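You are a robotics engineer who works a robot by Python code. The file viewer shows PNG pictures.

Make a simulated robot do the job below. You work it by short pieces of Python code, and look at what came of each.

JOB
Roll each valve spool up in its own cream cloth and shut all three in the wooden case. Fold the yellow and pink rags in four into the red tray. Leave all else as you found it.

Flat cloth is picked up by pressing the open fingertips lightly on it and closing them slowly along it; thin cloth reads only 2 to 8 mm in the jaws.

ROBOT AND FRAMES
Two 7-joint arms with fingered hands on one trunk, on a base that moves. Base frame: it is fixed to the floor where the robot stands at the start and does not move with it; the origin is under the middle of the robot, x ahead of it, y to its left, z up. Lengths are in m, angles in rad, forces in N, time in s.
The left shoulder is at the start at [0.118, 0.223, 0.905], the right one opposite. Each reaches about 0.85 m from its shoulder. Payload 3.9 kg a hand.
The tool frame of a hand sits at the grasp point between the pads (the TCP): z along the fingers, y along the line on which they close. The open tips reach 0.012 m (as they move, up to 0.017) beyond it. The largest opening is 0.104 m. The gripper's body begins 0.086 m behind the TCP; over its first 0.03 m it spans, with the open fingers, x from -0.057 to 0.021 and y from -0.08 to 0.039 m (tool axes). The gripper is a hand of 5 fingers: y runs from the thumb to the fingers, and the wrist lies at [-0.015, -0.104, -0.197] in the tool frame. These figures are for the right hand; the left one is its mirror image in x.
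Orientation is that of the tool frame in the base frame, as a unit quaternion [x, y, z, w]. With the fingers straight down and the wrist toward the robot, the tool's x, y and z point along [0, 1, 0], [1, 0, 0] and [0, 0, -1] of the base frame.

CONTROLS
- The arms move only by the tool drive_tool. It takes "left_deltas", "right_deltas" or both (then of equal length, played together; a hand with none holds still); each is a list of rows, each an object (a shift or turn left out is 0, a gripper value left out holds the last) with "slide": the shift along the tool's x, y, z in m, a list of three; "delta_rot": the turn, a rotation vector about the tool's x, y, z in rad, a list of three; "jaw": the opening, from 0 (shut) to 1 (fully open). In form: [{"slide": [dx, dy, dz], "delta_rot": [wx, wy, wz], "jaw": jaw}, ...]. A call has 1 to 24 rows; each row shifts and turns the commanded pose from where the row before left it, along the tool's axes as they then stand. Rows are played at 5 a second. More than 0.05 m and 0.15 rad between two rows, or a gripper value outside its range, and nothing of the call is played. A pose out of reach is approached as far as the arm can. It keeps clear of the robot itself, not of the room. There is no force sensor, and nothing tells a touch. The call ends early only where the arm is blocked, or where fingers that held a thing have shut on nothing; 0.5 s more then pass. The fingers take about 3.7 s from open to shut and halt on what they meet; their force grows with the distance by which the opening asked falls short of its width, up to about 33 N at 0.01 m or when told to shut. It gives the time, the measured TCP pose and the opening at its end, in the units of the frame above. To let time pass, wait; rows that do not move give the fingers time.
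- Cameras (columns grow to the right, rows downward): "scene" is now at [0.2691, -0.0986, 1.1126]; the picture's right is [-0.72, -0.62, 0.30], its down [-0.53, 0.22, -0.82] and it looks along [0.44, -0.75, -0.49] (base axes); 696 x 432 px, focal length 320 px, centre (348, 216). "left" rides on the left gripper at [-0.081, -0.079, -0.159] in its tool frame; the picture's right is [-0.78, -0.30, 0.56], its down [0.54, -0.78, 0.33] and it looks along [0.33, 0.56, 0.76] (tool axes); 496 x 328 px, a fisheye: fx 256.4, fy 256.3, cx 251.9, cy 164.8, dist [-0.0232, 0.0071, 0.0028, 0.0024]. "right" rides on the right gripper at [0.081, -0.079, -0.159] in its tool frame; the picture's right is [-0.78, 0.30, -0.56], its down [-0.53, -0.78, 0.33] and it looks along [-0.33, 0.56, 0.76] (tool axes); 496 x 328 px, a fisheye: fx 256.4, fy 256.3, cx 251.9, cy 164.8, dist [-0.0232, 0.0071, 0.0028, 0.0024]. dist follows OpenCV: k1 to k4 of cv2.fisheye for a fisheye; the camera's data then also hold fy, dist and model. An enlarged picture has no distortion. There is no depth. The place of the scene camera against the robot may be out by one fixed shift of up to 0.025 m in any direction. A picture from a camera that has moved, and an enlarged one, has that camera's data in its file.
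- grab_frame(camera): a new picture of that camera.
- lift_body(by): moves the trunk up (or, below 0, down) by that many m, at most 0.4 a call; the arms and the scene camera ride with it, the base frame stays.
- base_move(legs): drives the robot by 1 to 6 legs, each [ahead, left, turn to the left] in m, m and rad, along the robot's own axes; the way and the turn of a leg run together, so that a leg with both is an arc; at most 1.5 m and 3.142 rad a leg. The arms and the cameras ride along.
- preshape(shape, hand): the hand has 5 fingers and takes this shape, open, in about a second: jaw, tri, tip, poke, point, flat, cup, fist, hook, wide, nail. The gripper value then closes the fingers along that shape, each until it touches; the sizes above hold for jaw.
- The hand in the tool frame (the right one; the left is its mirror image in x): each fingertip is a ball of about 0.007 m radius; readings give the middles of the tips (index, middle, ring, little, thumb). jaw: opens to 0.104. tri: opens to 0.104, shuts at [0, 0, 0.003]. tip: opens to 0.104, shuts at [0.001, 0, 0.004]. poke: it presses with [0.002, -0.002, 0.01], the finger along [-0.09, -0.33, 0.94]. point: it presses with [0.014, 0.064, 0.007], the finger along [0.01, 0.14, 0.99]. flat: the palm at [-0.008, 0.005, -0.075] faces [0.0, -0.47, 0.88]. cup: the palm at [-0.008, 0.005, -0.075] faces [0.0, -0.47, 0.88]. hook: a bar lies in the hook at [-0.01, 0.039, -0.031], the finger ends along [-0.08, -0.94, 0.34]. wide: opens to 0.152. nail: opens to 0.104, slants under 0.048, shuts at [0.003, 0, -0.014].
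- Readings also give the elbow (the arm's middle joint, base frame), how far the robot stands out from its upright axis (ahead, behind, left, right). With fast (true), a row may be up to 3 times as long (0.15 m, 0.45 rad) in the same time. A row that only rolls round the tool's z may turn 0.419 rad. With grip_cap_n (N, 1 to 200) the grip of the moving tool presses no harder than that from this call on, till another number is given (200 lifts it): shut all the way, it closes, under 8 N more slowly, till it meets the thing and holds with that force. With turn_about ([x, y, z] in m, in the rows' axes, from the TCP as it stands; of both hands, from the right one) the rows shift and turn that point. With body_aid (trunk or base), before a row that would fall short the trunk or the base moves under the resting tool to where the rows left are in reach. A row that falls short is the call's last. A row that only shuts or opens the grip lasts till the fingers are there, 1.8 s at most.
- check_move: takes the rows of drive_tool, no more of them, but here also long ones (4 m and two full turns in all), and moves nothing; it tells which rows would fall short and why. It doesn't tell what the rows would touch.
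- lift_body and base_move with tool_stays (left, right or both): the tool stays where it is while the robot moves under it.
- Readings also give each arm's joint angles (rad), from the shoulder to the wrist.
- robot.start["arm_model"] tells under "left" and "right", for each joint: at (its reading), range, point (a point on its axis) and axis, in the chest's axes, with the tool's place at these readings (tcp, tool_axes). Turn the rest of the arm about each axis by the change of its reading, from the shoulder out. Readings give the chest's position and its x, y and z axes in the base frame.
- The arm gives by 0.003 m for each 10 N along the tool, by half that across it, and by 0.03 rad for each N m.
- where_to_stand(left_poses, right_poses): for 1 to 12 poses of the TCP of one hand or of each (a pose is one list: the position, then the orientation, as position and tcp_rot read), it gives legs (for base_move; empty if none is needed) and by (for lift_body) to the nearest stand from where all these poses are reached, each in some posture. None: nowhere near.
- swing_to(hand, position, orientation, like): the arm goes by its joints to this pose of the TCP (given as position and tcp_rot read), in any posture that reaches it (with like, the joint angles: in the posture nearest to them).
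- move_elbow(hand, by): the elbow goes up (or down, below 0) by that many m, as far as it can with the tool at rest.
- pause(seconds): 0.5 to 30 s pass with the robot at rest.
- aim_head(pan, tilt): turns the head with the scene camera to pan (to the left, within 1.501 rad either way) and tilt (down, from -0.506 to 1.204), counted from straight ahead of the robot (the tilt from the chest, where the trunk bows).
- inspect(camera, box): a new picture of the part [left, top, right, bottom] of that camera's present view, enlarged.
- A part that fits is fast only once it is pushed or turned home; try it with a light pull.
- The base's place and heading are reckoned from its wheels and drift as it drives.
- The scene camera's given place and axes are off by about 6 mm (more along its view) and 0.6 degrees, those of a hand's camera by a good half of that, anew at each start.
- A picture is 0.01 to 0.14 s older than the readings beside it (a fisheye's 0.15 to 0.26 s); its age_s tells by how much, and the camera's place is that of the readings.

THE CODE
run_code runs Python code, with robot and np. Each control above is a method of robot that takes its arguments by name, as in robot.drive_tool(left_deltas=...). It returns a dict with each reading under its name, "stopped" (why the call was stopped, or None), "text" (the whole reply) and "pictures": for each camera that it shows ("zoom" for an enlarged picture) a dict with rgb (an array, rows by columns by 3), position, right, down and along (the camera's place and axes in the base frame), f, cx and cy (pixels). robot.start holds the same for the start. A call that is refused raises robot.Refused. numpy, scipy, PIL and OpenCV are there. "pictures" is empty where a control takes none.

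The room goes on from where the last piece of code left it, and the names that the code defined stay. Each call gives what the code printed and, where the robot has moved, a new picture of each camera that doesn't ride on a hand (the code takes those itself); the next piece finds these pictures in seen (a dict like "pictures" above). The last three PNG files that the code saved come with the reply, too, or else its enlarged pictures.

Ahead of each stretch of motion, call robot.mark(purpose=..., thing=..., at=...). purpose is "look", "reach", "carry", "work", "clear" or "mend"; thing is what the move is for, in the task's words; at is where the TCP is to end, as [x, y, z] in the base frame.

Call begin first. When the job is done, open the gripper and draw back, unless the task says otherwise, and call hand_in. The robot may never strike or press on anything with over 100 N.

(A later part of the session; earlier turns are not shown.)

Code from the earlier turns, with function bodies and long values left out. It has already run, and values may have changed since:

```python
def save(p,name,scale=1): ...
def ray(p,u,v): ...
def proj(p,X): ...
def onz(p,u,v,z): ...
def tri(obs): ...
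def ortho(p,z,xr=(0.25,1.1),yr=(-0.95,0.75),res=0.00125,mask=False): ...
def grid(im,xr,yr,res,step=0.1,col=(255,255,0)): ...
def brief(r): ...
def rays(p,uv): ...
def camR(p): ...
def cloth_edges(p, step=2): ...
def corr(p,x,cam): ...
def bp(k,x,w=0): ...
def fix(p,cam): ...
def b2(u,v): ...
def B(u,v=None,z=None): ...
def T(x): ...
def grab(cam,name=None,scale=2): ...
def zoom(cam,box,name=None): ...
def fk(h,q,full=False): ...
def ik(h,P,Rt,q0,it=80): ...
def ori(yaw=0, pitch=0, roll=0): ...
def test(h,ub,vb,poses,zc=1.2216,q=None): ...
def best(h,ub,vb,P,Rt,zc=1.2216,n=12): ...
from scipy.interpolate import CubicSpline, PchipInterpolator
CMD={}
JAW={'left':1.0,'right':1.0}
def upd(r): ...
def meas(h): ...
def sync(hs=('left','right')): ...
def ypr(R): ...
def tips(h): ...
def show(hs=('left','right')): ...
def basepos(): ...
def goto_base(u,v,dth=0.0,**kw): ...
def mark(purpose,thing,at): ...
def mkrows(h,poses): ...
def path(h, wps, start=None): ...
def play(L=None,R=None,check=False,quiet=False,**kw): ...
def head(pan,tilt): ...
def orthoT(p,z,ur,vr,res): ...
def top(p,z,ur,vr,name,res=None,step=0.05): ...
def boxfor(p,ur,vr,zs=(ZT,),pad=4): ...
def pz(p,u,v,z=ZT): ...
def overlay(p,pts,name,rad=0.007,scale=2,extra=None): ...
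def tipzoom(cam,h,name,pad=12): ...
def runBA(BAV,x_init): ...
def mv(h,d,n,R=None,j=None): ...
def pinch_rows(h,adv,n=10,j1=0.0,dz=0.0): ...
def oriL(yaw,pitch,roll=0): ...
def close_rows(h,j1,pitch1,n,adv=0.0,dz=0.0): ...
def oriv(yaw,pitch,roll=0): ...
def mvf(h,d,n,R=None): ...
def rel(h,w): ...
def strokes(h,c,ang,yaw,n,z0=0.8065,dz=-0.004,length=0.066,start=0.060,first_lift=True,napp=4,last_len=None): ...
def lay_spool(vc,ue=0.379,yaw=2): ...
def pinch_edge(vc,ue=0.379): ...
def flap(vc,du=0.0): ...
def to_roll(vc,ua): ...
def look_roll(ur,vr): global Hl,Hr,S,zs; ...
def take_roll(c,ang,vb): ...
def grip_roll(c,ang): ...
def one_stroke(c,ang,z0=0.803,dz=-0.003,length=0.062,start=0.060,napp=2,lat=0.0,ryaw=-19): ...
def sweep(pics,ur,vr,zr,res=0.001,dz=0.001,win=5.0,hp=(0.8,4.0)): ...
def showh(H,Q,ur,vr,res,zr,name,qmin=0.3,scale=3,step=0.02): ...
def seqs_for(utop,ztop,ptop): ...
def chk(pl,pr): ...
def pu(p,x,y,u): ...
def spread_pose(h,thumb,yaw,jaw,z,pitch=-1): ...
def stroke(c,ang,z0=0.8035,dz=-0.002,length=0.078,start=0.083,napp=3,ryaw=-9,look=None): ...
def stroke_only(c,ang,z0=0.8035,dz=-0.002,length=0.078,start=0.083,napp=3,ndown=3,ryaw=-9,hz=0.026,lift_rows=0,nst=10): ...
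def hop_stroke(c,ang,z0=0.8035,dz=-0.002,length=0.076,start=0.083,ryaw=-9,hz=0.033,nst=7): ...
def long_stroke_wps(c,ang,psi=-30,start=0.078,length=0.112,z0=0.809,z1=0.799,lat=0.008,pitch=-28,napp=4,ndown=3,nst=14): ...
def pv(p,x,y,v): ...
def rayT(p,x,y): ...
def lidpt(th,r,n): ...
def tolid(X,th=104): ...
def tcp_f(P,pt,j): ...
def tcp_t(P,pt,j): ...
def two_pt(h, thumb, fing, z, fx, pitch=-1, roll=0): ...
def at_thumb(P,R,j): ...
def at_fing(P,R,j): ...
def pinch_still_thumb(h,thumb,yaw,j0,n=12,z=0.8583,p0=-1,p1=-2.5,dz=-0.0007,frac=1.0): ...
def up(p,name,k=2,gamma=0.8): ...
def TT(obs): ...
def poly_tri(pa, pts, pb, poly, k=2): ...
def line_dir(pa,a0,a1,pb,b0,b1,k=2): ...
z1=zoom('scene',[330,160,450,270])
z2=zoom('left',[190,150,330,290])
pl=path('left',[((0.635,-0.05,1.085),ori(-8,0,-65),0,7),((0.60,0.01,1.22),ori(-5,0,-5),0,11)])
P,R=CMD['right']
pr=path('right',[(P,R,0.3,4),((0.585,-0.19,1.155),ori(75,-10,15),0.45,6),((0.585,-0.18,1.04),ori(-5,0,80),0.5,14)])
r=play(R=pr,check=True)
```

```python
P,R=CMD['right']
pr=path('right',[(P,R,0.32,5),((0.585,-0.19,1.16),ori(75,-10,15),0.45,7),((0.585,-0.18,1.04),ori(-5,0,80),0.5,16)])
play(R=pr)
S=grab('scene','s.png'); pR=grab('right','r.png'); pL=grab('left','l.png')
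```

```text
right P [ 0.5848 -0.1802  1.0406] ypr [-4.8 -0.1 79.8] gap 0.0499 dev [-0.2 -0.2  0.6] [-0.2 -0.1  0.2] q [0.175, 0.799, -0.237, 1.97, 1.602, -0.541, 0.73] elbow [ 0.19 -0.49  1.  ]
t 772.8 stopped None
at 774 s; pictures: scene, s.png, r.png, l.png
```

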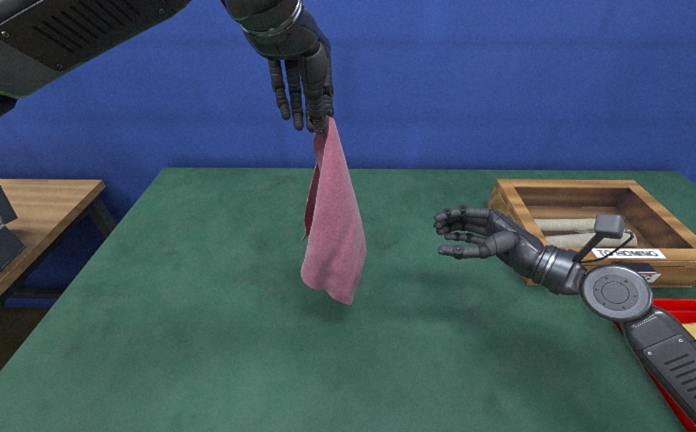

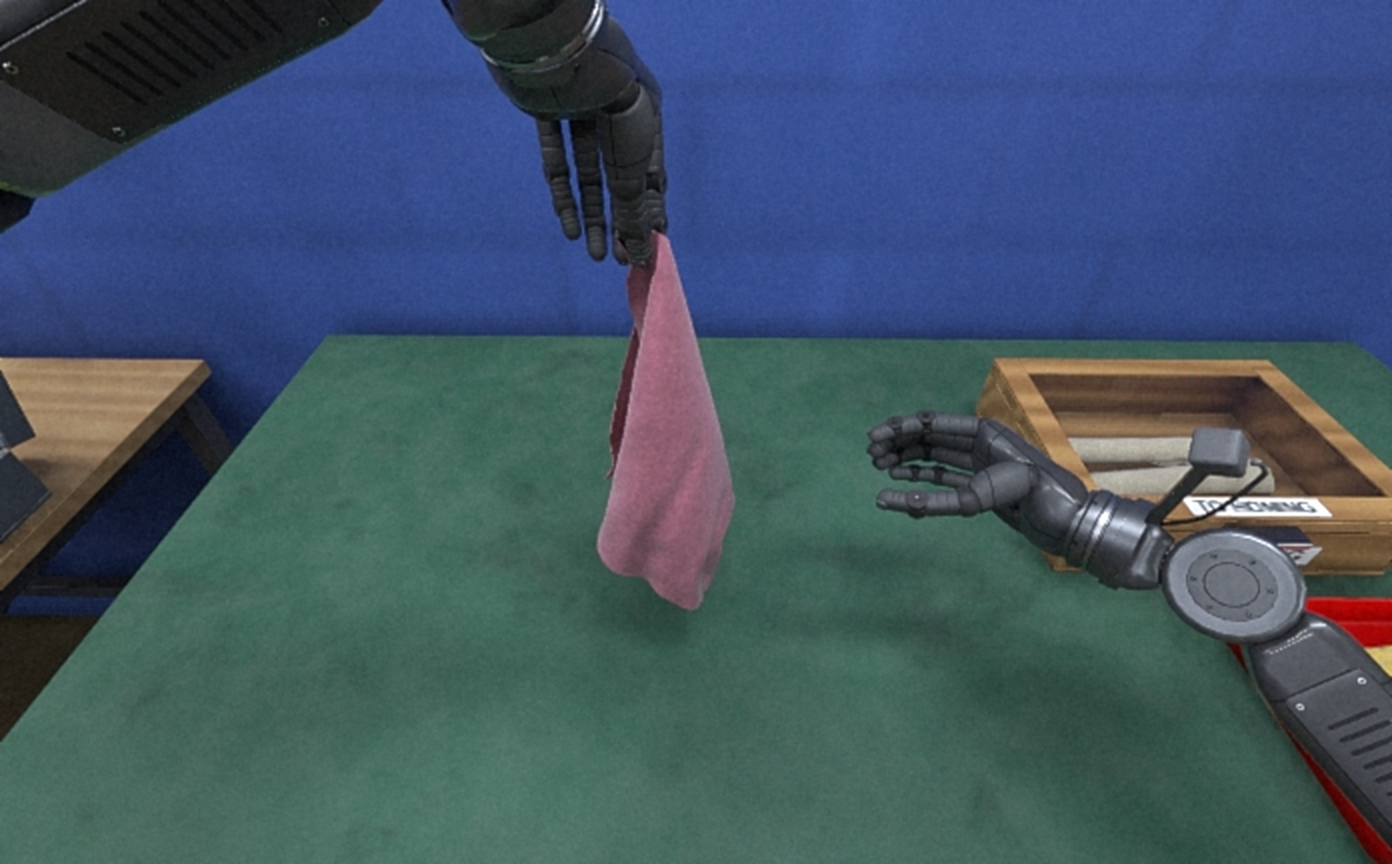

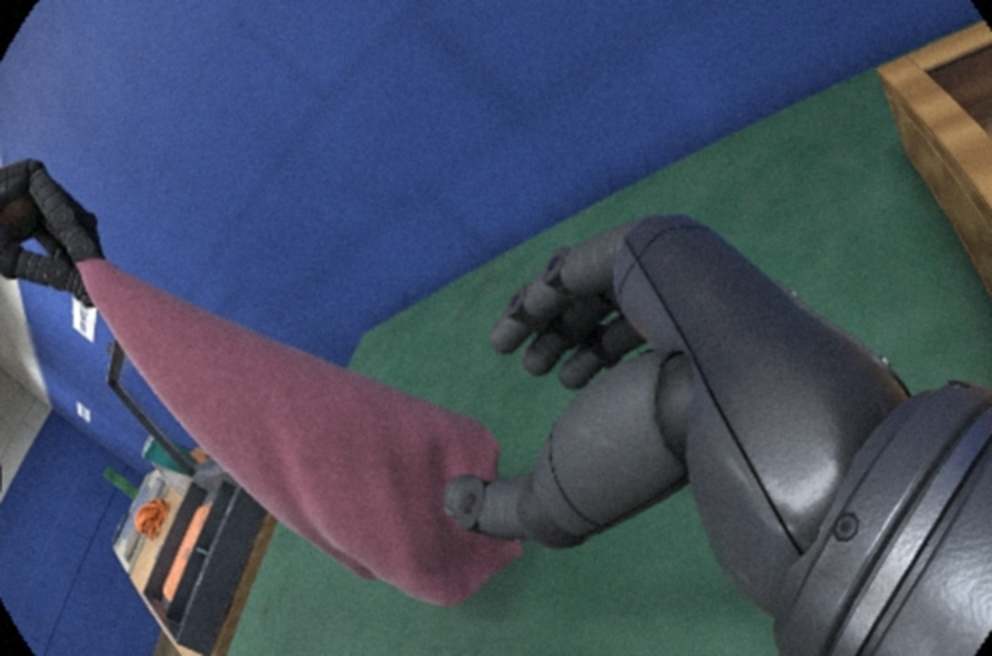

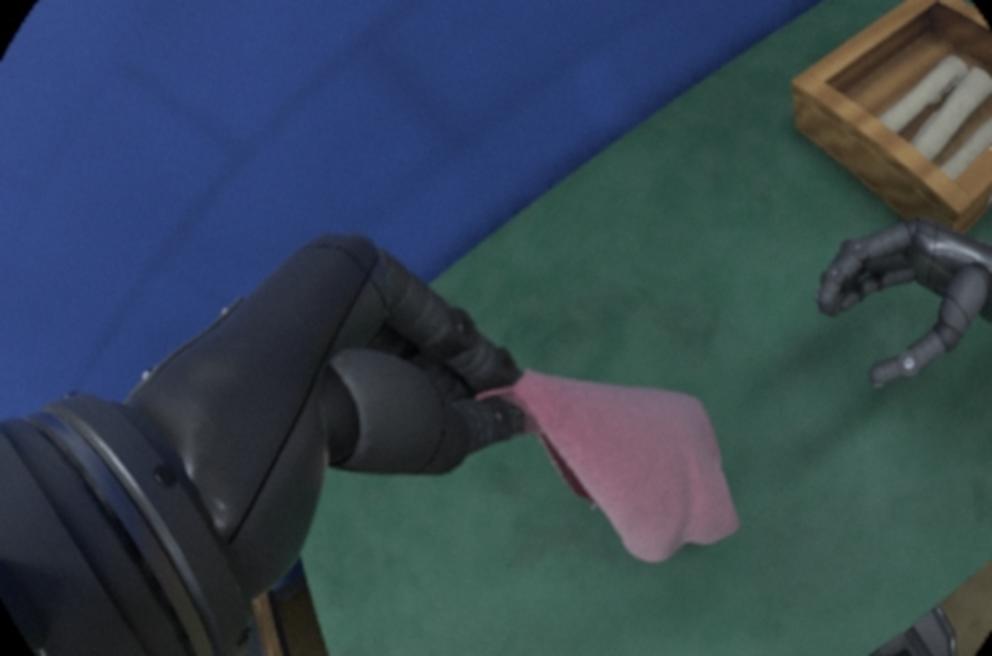

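```python
z1=zoom('scene',[270,105,400,315]); up(z1,'z1.png',2)
z2=zoom('left',[250,170,380,300]); up(z2,'z2.png')
z3=zoom('right',[110,170,280,320]); up(z3,'z3.png')
```

```text
at 775 s; pictures: z1.png, z2.png, z3.png
```

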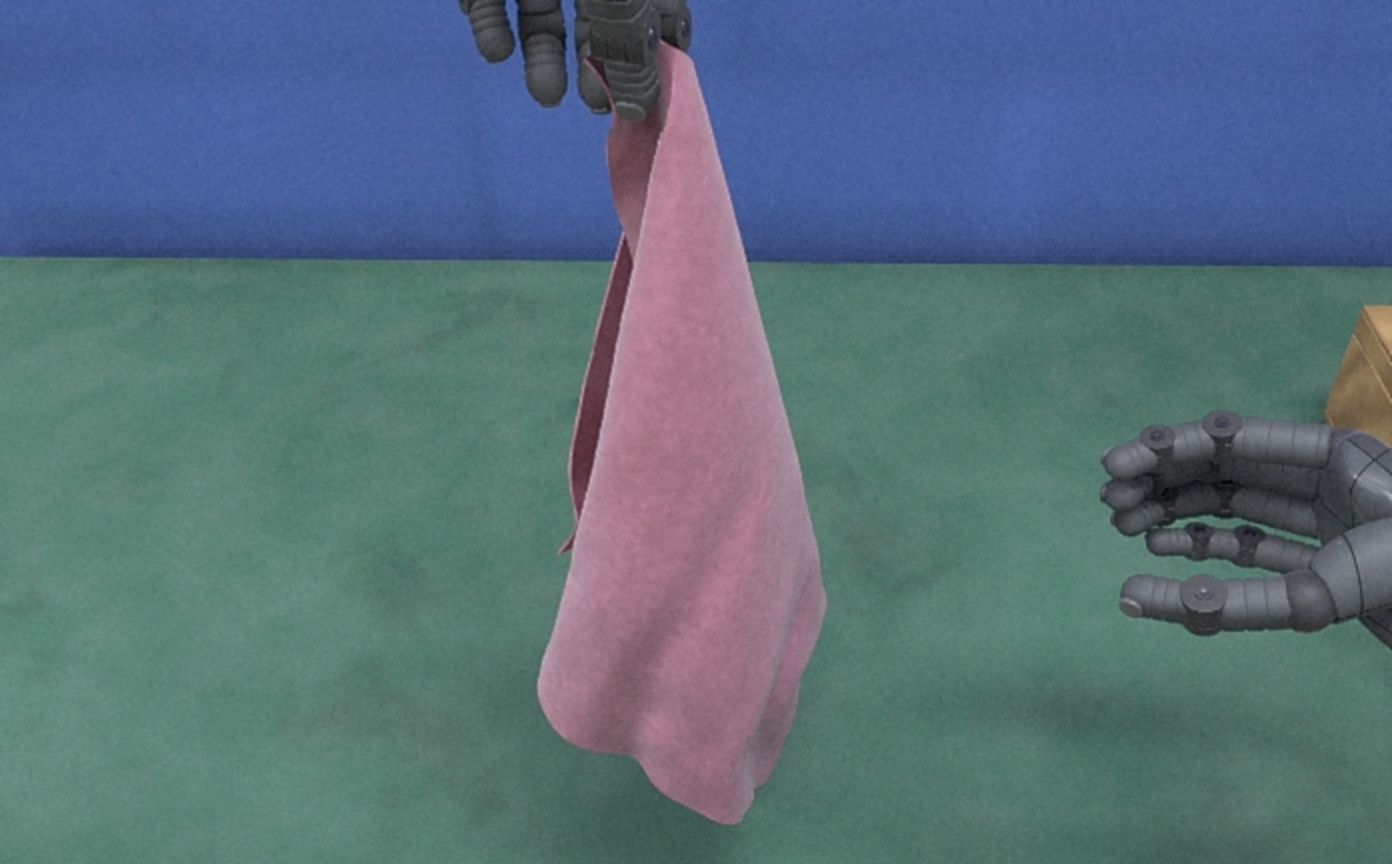

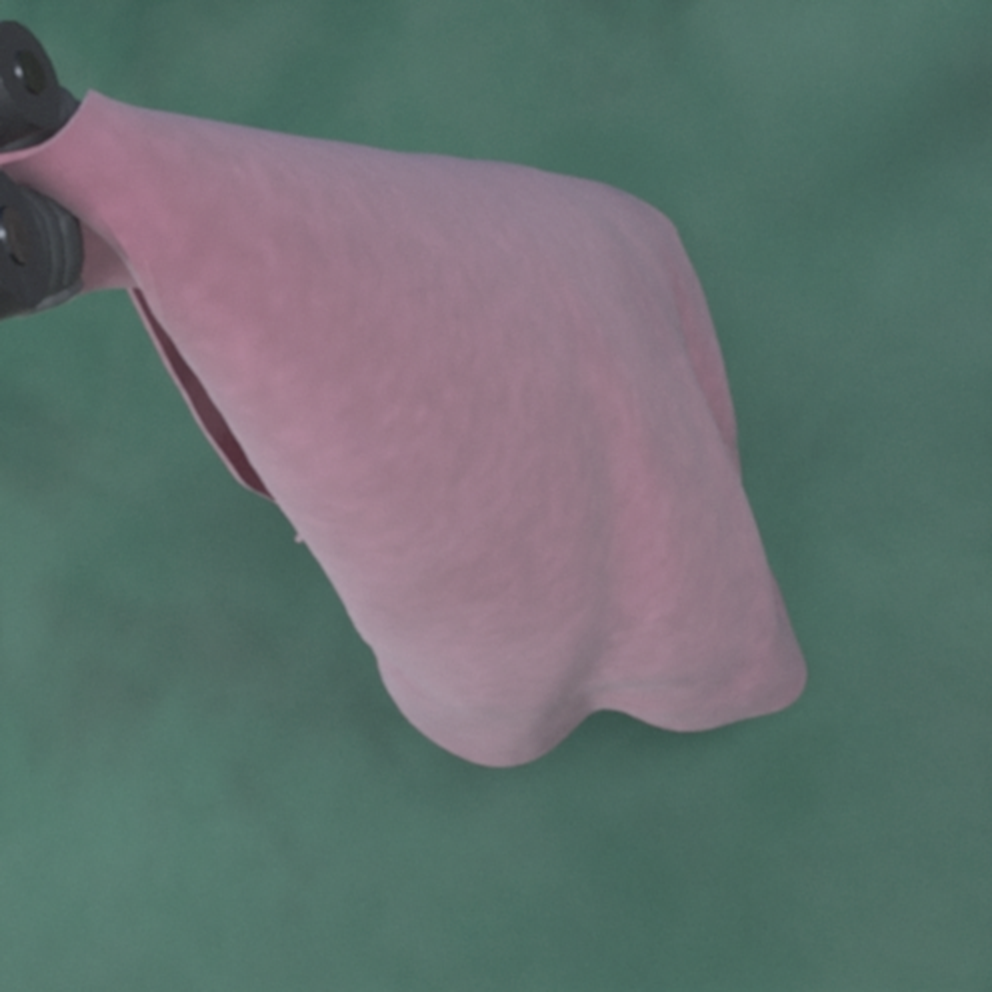

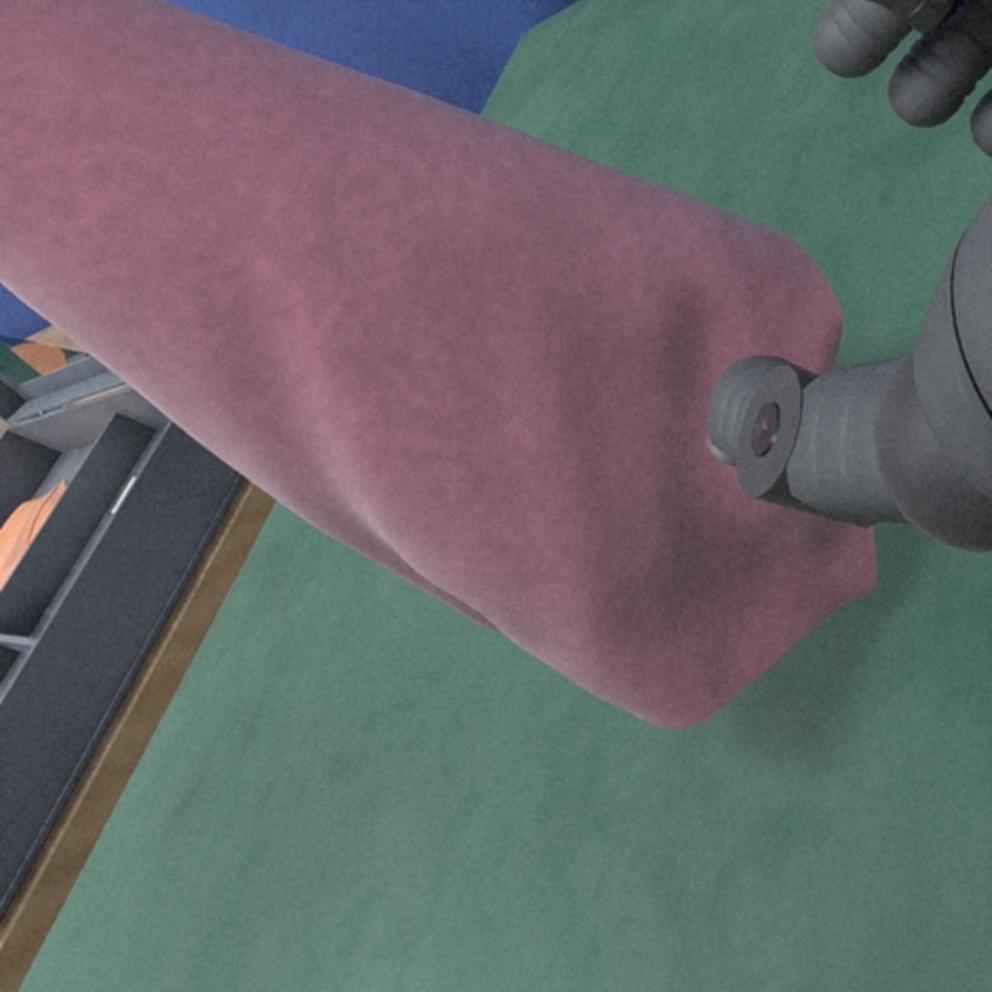

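```python
Ap,e=TT([(z1,560/2,552/2),(z2,296/2,541/2)]); print('A',Ap,e)
poly_tri(z1,[(570,470),(585,375),(610,280),(623,235)],z2,[(275,502),(245,487),(200,420),(160,350),(130,290)])
print('lobe',TT([(z1,545/2,705/2),(z2,440/2,748/2)]))
print('lobe2',TT([(z1,735/2,825/2),(z2,795/2,700/2),(z3,680/2,728/2)]))
print('lobe3',TT([(z1,822/2,590/2),(z2,670/2,220/2),(z3,790/2,237/2)]))
def rch(h,wps):
    pl=path(h,wps); st=int(np.ceil(len(pl)/24)); idx=list(range(len(pl)-1,-1,-st))[::-1]
    r=robot.check_move(**{h+'_deltas':mkrows(h,[pl[i] for i in idx])}); return ' | '.join([l for l in r['text'].split('\n') if 'fingertips at' not in l][:2])[:260]
for yaw in (60,80,100,120):
    for pitch in (0,15,28):
        print(yaw,pitch,rch('left',[((0.62,0.03,1.22),ori(yaw,pitch),0,20)]))
```

```text
A [0.604 0.054 1.009] [0.0009, 0.0009]
(570, 470) [0.605 0.045 1.054] [0.0, 0.0] [259. 494.]
(585, 375) [0.609 0.036 1.099] [0.0, 0.0] [203. 425.]
(610, 280) [0.605 0.023 1.145] [0.0, 0.0] [171. 370.]
(623, 235) [0.6   0.016 1.166] [0.0, 0.0] [161. 352.]
lobe (array([0.556, 0.057, 0.968]), [0.0004, 0.0004])
lobe2 (array([ 0.533, -0.019,  0.915]), [0.0028, 0.0033, 0.0006])
lobe3 (array([ 0.644, -0.061,  0.954]), [0.007, 0.0058, 0.0125])
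60 0 every row is in reach
60 15 every row is in reach
60 28 every row is in reach
80 0 every row is in reach
80 15 every row is in reach
80 28 every row is in reach
100 0 every row is in reach
100 15 every row is in reach
100 28 every row is in reach
120 0 left hand would fall short: row 17, 18, 19, 20 (row 17: joint 3, 6 at its end (1 is at the shoulder); short by 0.002 m and 0.07 rad; no clear posture reaches the last pose from here; it does with the base 0.1 m ahead and 0.0 to the left; it does with the tool 
120 15 every row is in reach
120 28 every row is in reach
at 775 s; pictures: scene
```

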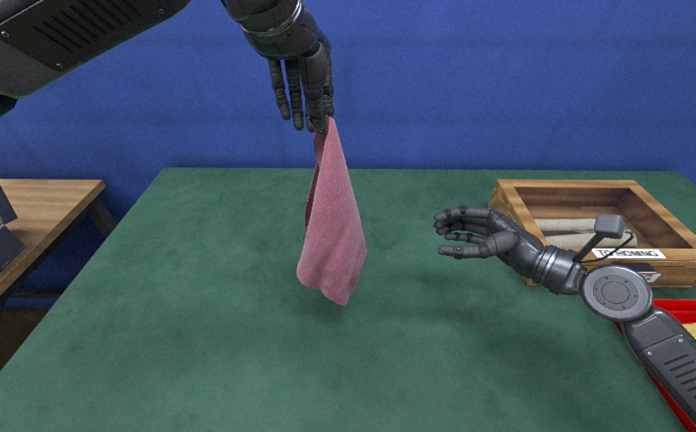

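```python
mark('work','pink rag: turn its side corner to the right hand',(0.64,0.0,1.235))
wp=[((0.64,0.0,1.235),ori(112,10),0,22)]
t=rch('left',wp); print(t)
if 'every row' in t: play(L=path('left',wp))
S=grab('scene','s.png'); pR=grab('right','r.png'); pL=grab('left','l.png')
```

```text
every row is in reach
left P [0.6375 0.0009 1.2334] ypr [109.5  10.   -0.5] gap 0.0 dev [-2.5  0.9 -1.6] [ 0.1 -0.5 -2.4] q [2.25, -0.295, -2.555, 0.574, 2.527, -2.011, 2.386] elbow [0.39 0.09 1.4 ]
t 779.6 stopped None
at 781 s; pictures: scene, s.png, r.png, l.png
```

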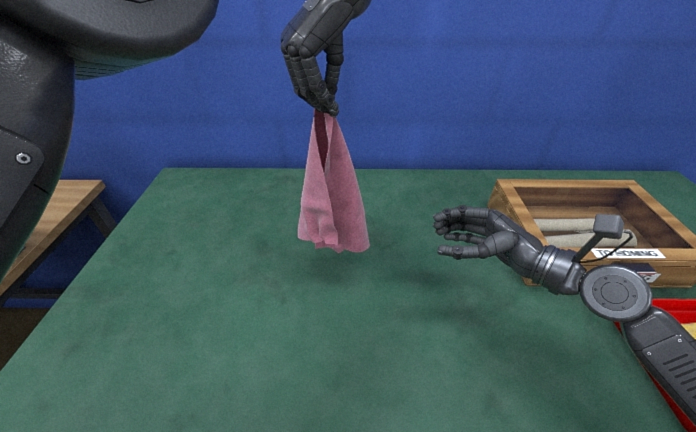

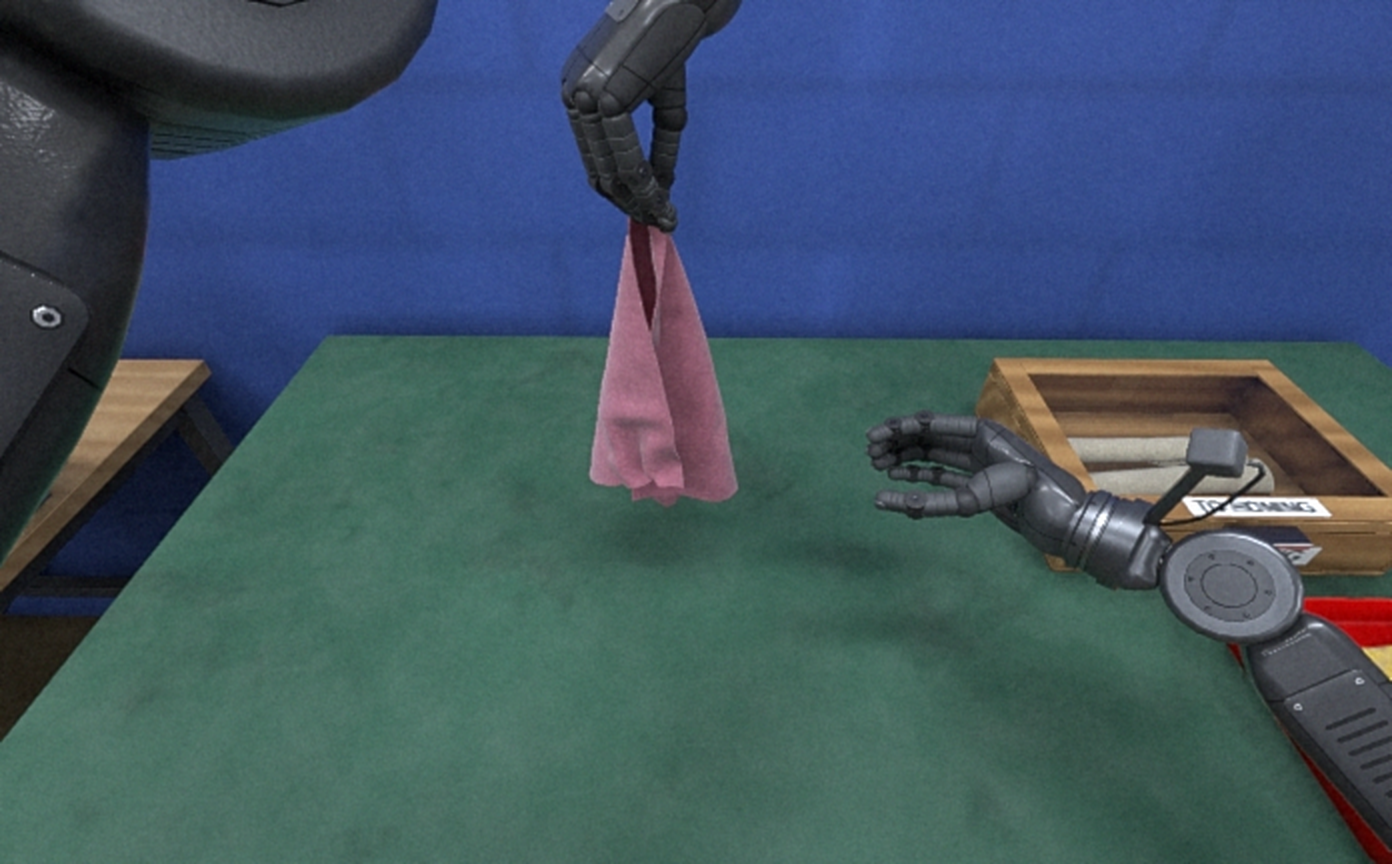

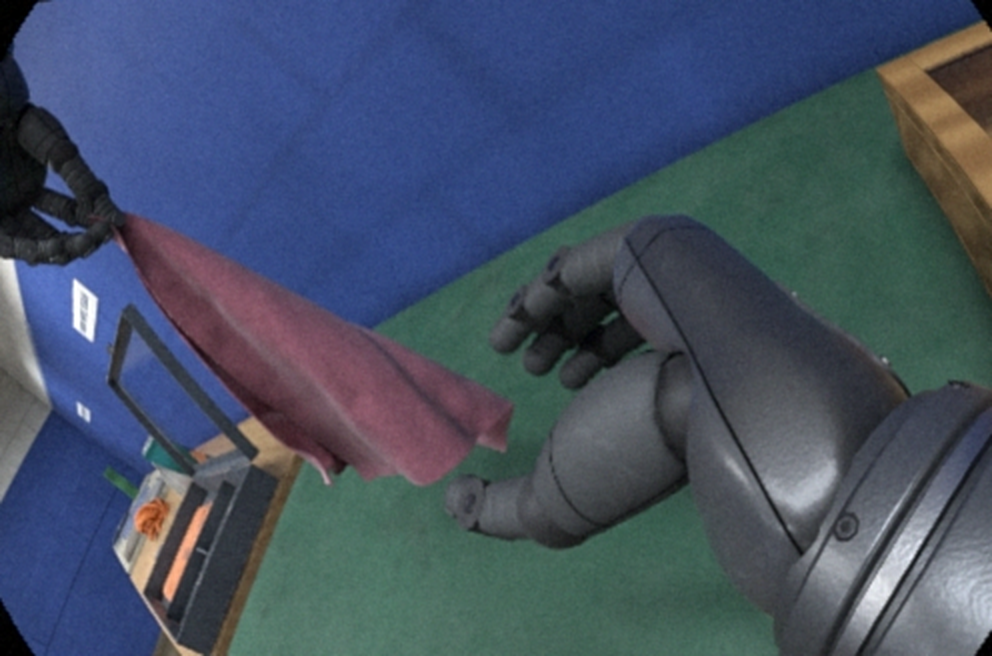

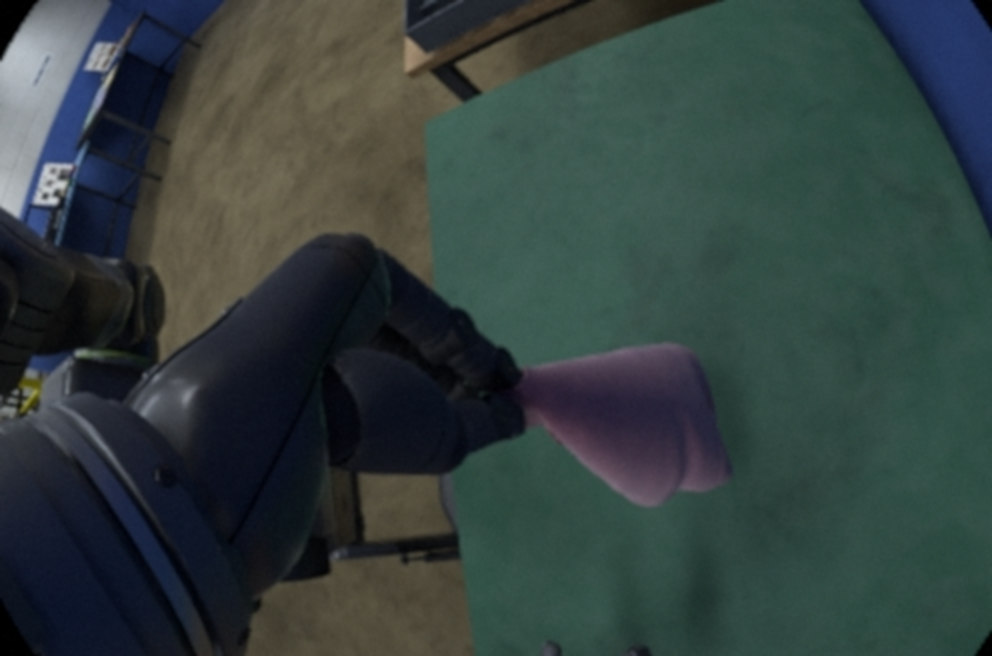

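```python
z1=zoom('scene',[275,190,390,262]); up(z1,'z1.png',2)
z2=zoom('right',[115,175,215,275]); up(z2,'z2.png')
z1b=zoom('scene',[275,190,390,262]); up(z1b,'z3.png',1)
```

```text
at 782 s; pictures: z1.png, z2.png, z3.png
```

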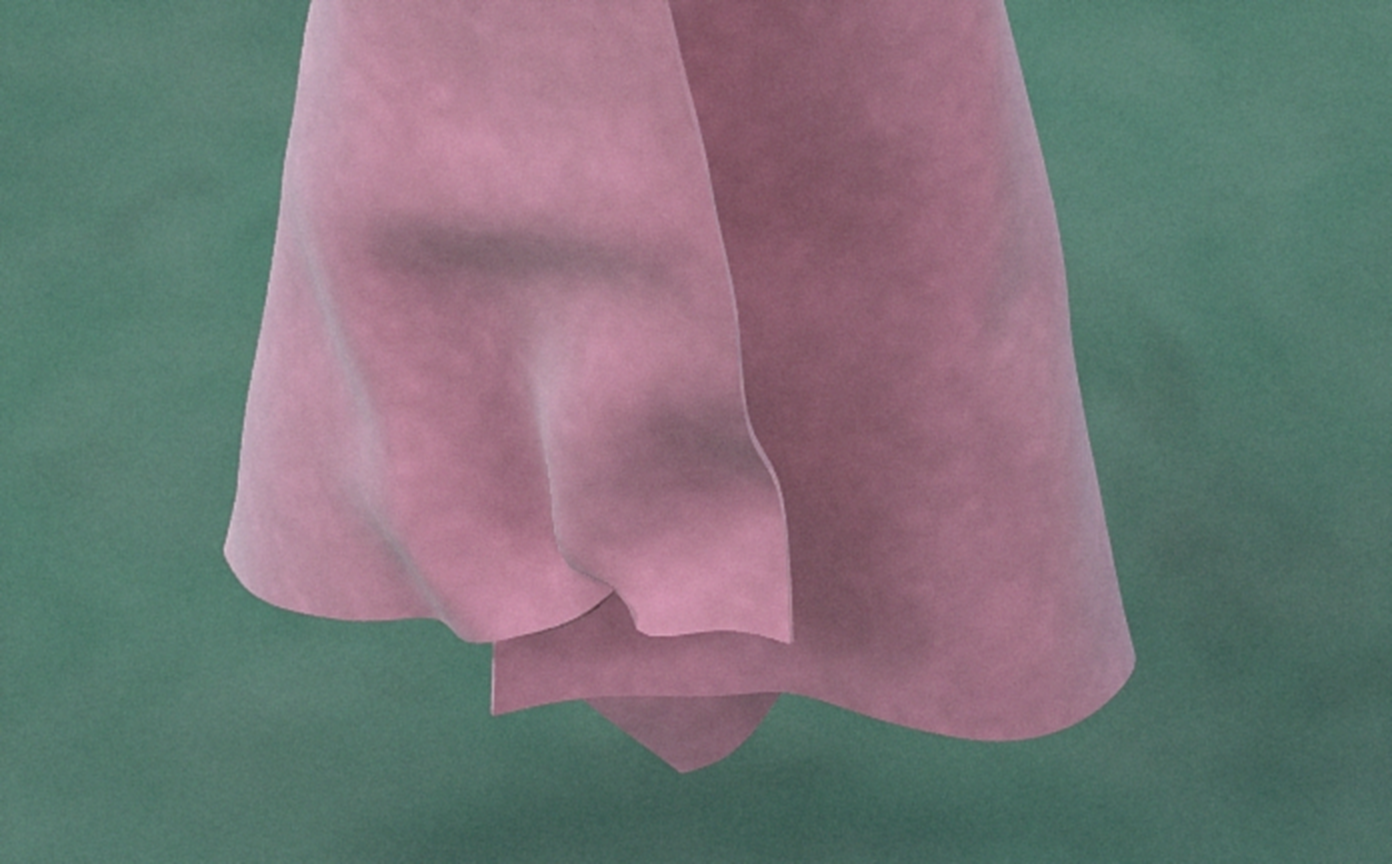

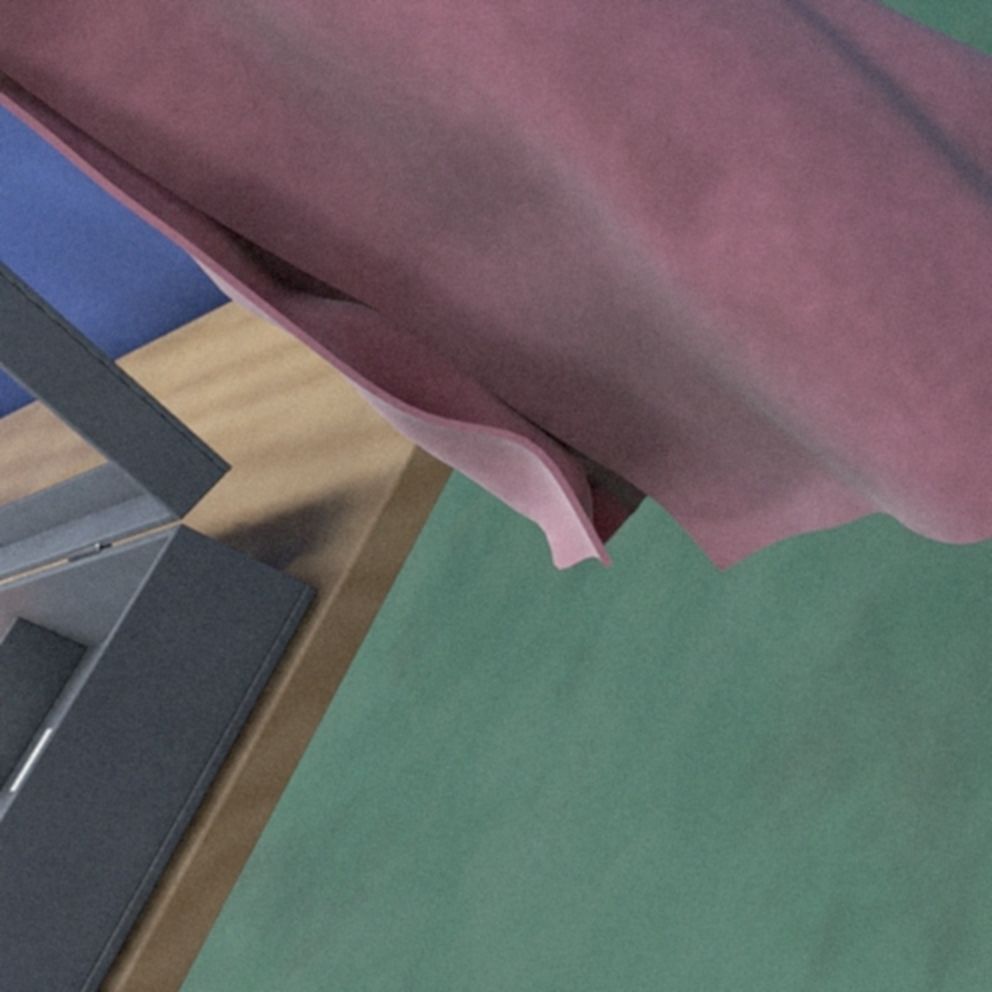

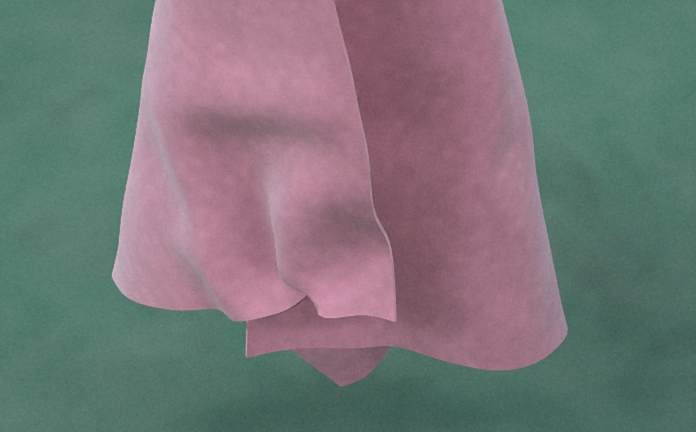

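```python
Ap,e=TT([(z1,791/2,642/2),(z2,609/2,565/2)]); print('A',Ap,e)
print('hem DA'); poly_tri(z1,[(788,550),(778,480),(745,410),(735,300),(710,180),(668,0)],z2,[(609,565),(580,510),(550,460),(500,430),(430,415),(370,390),(280,315),(190,245),(0,95)])
print('hem AB kink',TT([(z1,638/2,633/2),(z2,558/2,568/2)]))
print('C',TT([(z1,492/2,715/2),(z2,722/2,571/2)]))
print('hem CB'); poly_tri(z1,[(600,696),(700,694),(800,694),(900,725),(1000,741)],z2,[(722,571),(780,540),(840,528),(885,514),(930,537),(992,543)])
print('lobe',TT([(S,725/2,500/2),(pR,420/2,484/2)]))
print('B',TT([(z1,683/2,773/2),(pR,505/2,451/2)]))
```

```text
A [ 0.589 -0.015  1.016] [0.0001, 0.0001]
hem DA
(788, 550) [ 0.596 -0.014  1.027] [0.0, 0.0] [568. 489.]
(778, 480) [ 0.599 -0.013  1.037] [0.0, 0.0] [517. 440.]
(745, 410) [ 0.597 -0.009  1.052] [0.0, 0.0] [415. 409.]
(735, 300) [ 0.599 -0.008  1.07 ] [0.0, 0.0] [310. 340.]
(710, 180) [ 0.603 -0.005  1.087] [0.0, 0.0] [211. 261.]
(668, 0) [ 0.609 -0.     1.112] [0.0, 0.0] [ 63. 145.]
hem AB kink (array([0.591, 0.007, 1.014]), [0.0003, 0.0003])
C (array([0.611, 0.032, 0.974]), [0.0002, 0.0002])
hem CB
(600, 696) [0.615 0.016 0.974] [0.0002, 0.0002] [779. 541.]
(700, 694) [ 0.607 -0.     0.985] [0.0, 0.0] [761. 550.]
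(800, 694) [ 0.611 -0.015  0.981] [0.0, 0.0] [834. 529.]
(900, 725) [ 0.612 -0.03   0.973] [0.0, 0.0] [924. 534.]
(1000, 741) [ 0.609 -0.045  0.973] [0.0, 0.0] [973. 541.]
lobe (array([ 0.601, -0.053,  0.984]), [0.0019, 0.0019])
B (array([0.694, 0.012, 0.867]), [0.0001, 0.0001])
at 782 s; pictures: none, as the robot has not moved
```

```python
Rg=ori(-27,0,85); G=np.array([0.590,0.005,1.033])
mark('reach','the pink rag\'s other top corner',G)
wp=[((0.558,-0.075,1.034),Rg,0.33,8),((0.582,-0.026,1.033),Rg,0.3,5),(G,Rg,0.3,5)]
t=rch('right',wp); print(t)
if 'every row' in t: play(R=path('right',wp))
z1=zoom('scene',[285,185,400,265]); up(z1,'z1.png',2)
z2=zoom('right',[180,140,310,270]); up(z2,'z2.png')
```

```text
every row is in reach
right P [0.5894 0.0053 1.0329] ypr [-26.9   0.2  85. ] gap 0.0319 dev [-0.6  0.3 -0.1] [0.1 0.1 0.1] q [0.113, 0.096, -0.536, 2.08, -0.122, -0.634, 1.759] elbow [ 0.18 -0.28  0.9 ]
t 786.2 stopped None
at 786 s; pictures: scene, z1.png, z2.png
```

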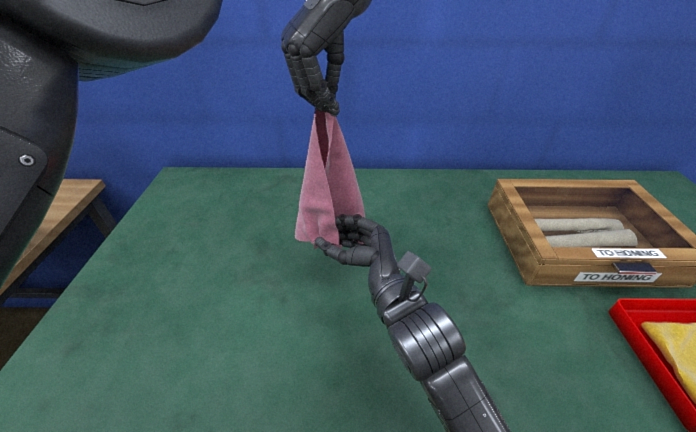

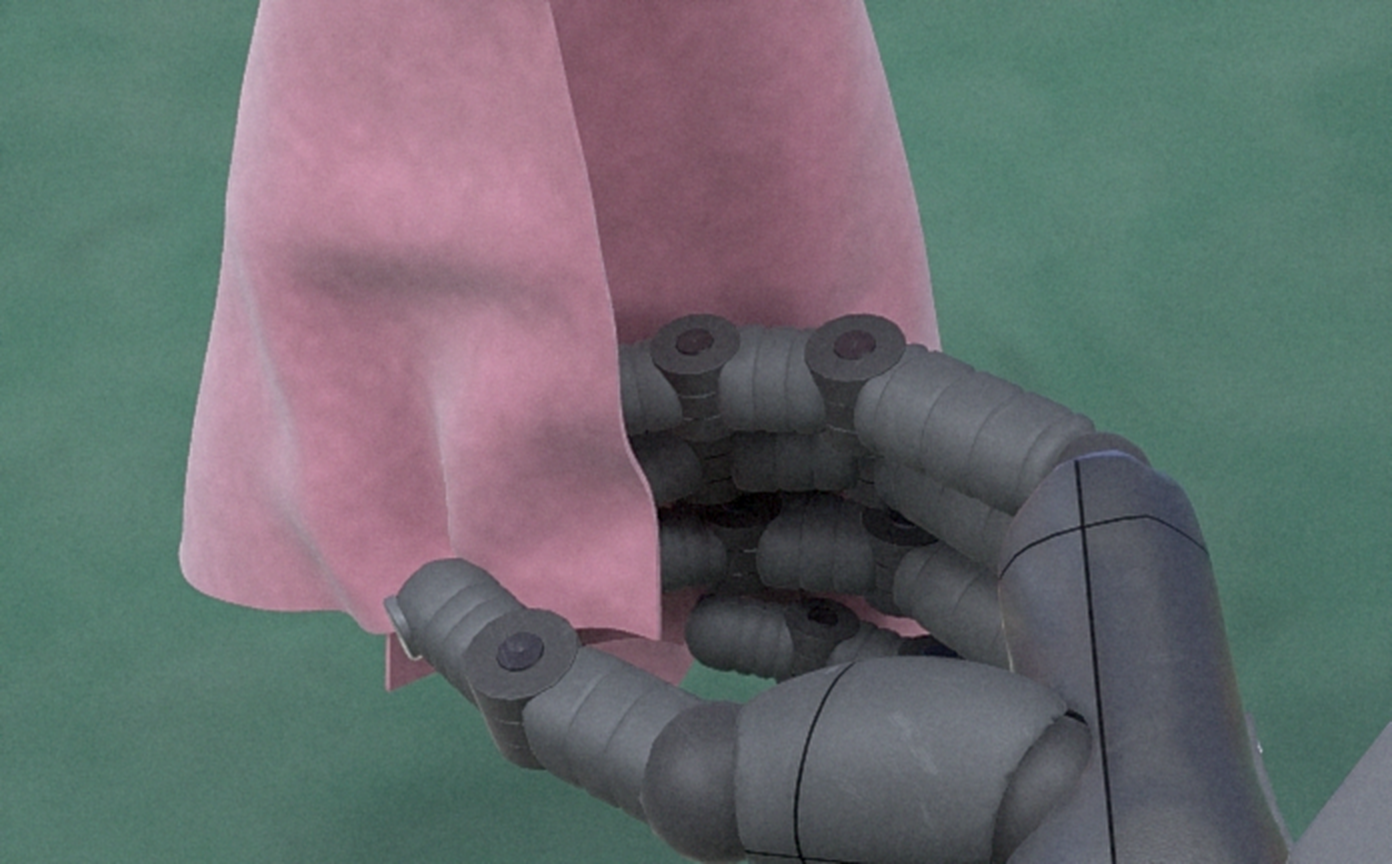

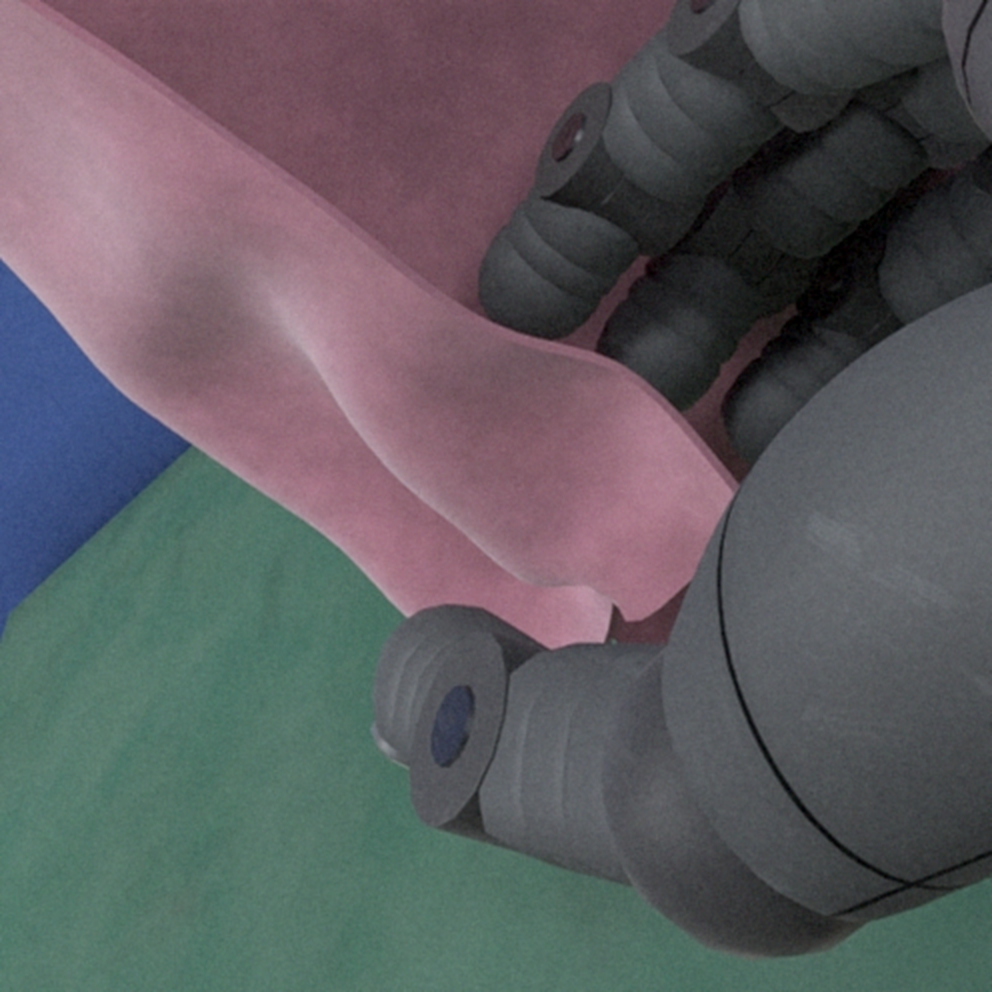

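```python
P,R=CMD['right']
d=np.array([0.009,0.004,0])
play(R=[(P+d*i/6,R,0.3*(1-i/6)) for i in range(1,7)]+[(P+d,R,0)]*2,grip_cap_n=20)
z1=zoom('scene',[285,185,400,265]); up(z1,'z1.png',1)
z2=zoom('right',[180,140,310,270]); up(z2,'z2.png')
```

```text
right P [0.5987 0.0092 1.0332] ypr [-26.9   0.2  85. ] gap 0.0 dev [-0.3  0.2  0.2] [0.1 0.1 0.1] q [0.14, 0.084, -0.536, 2.047, -0.115, -0.628, 1.754] elbow [ 0.19 -0.27  0.9 ]
t 788.5 stopped None
at 789 s; pictures: scene, z1.png, z2.png
```

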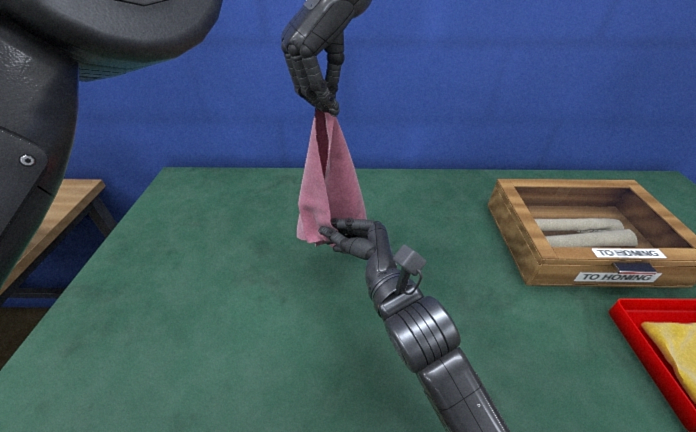

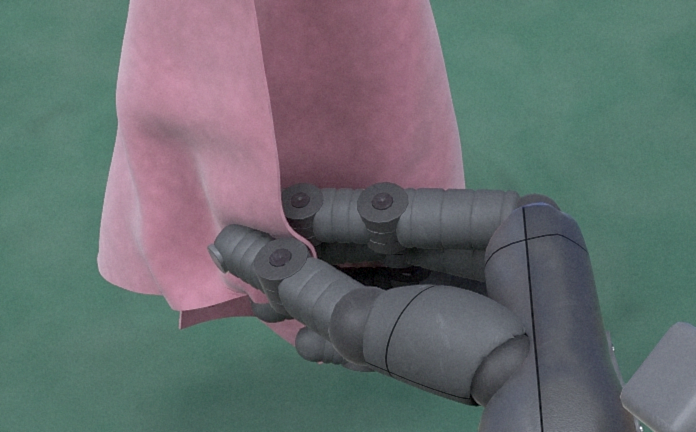

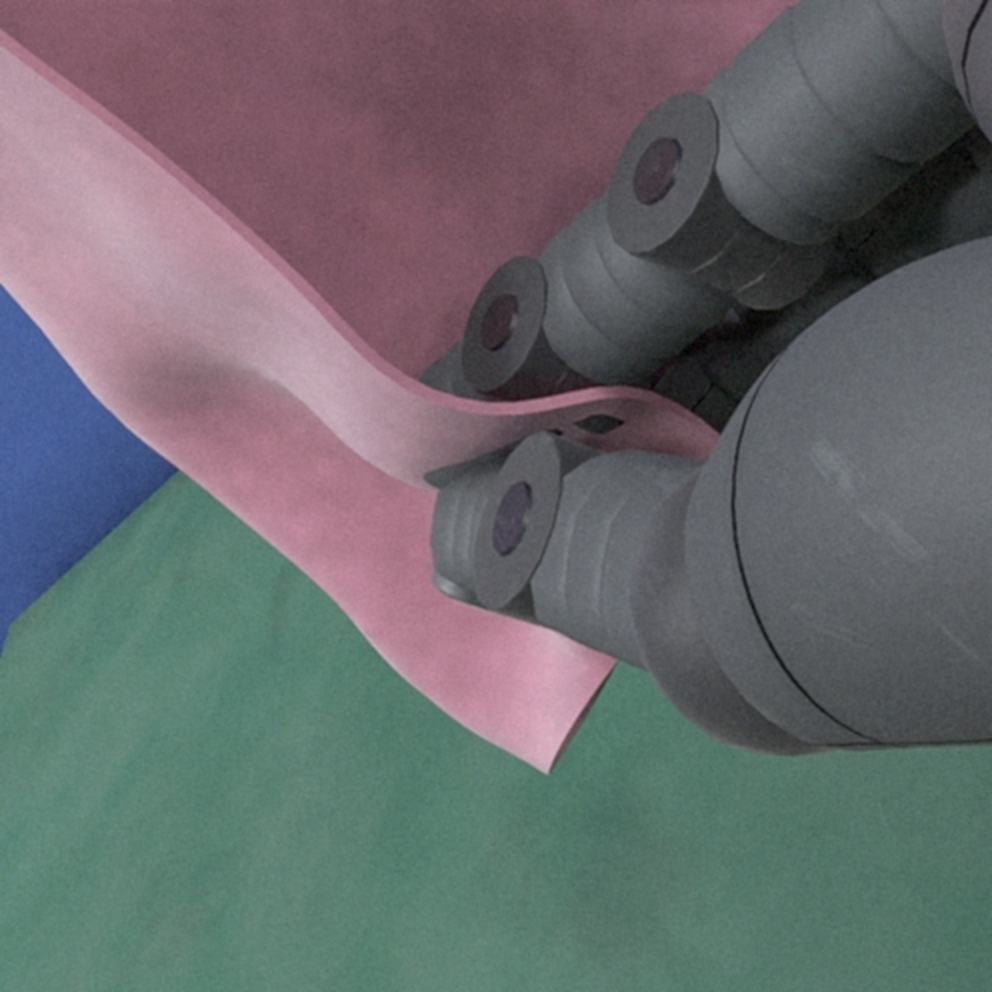

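```python
def chain(h,keys,start=None):
    # keys: (P,(yaw,pitch,roll),jaw,n); interpolation in Euler angles, so turns may exceed half a turn
    P0,Rr0=CMD[h] if start is None else start[:2]; j0=JAW[h] if start is None else start[2]
    ts=[0];Y=[np.r_[P0,ypr(Rr0)]];js=[j0]
    for P,a,j,n in keys:
        ts.append(ts[-1]+n);Y.append(np.r_[P,a]);js.append(j)
    Y=np.array(Y,float); f=PchipInterpolator([-1.0]+ts+[ts[-1]+1.0],np.vstack([Y[0],Y,Y[-1]]))
    tt=np.arange(1,ts[-1]+1); return [(y[:3],ori(*y[3:]),j) for y,j in zip(f(tt),np.interp(tt,ts,js))]
def rch2(h,pl):
    st=int(np.ceil(len(pl)/24)); idx=list(range(len(pl)-1,-1,-st))[::-1]
    r=robot.check_move(**{h+'_deltas':mkrows(h,[pl[i] for i in idx])}); return ' | '.join([l for l in r['text'].split('\n') if 'fingertips at' not in l][:2])[:200]
print(ypr(CMD['left'][1]))
for yaw in (-135,-160,-180):
    for pitch,roll in ((0,40),(15,40),(15,25)):
        pl=chain('left',[((0.62,0.02,1.235),(0,5,10),0,18),((0.58,0.03,1.235),(yaw,pitch,roll),0,26)])
        print(yaw,pitch,roll,rch2('left',pl))
for yaw in (20,35,50):
    print('R',yaw,rch('right',[((0.58,-0.14,1.04),ori(-10,0,85),0.4,8),((0.63,-0.03,1.04),ori(yaw,0,85),0.4,10)]))
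```

```text
[112.  10.   0.]
-135 0 40 every row is in reach
-135 15 40 every row is in reach
-135 15 25 every row is in reach
-160 0 40 every row is in reach
-160 15 40 every row is in reach
-160 15 25 every row is in reach
-180 0 40 every row is in reach
-180 15 40 every row is in reach
-180 15 25 every row is in reach
R 20 every row is in reach
R 35 every row is in reach
R 50 every row is in reach
at 790 s; pictures: scene
```

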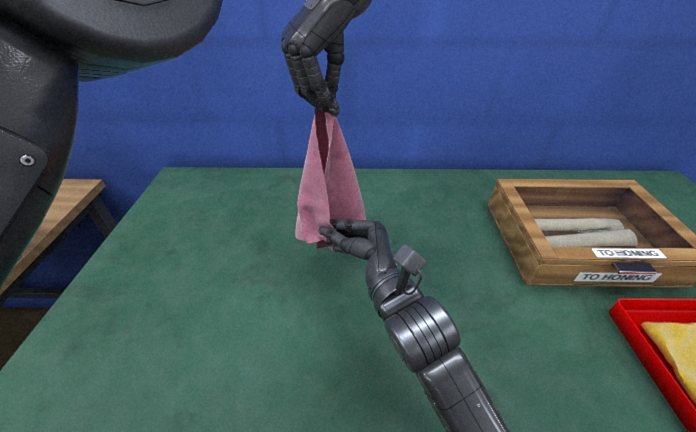

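```python
for yaw,pitch,roll in ((-205,15,35),(-195,15,35),(-180,15,35)):
    pl=chain('left',[((0.64,0.0,1.235),(112,10,0),0,7),((0.62,0.02,1.24),(0,8,10),0,15),((0.575,0.03,1.245),(yaw,pitch,roll),0,26)])
    t=rch2('left',pl); print(yaw,t)
    if 'every row' in t: break
P,R=CMD['right']
pr=path('right',[(P-d,R,0.25,4),((0.575,-0.06,1.034),R,0.35,5),((0.60,-0.17,1.045),ori(15,0,85),0.42,12)])
print(max(np.linalg.norm(r['delta_rot']) for r in mkrows('left',pl)))
ok=chk(pl,pr)
```

```text
-205 left hand would fall short: row 24 (row 24: joint 6, 7 at its end (1 is at the shoulder); short by 0.002 m and 0.07 rad; another posture of the arm reaches the last pose; with body_aid the robot looks
-195 every row is in reach
0.17970383726855121
every row is in reach
at 790 s; pictures: scene
```

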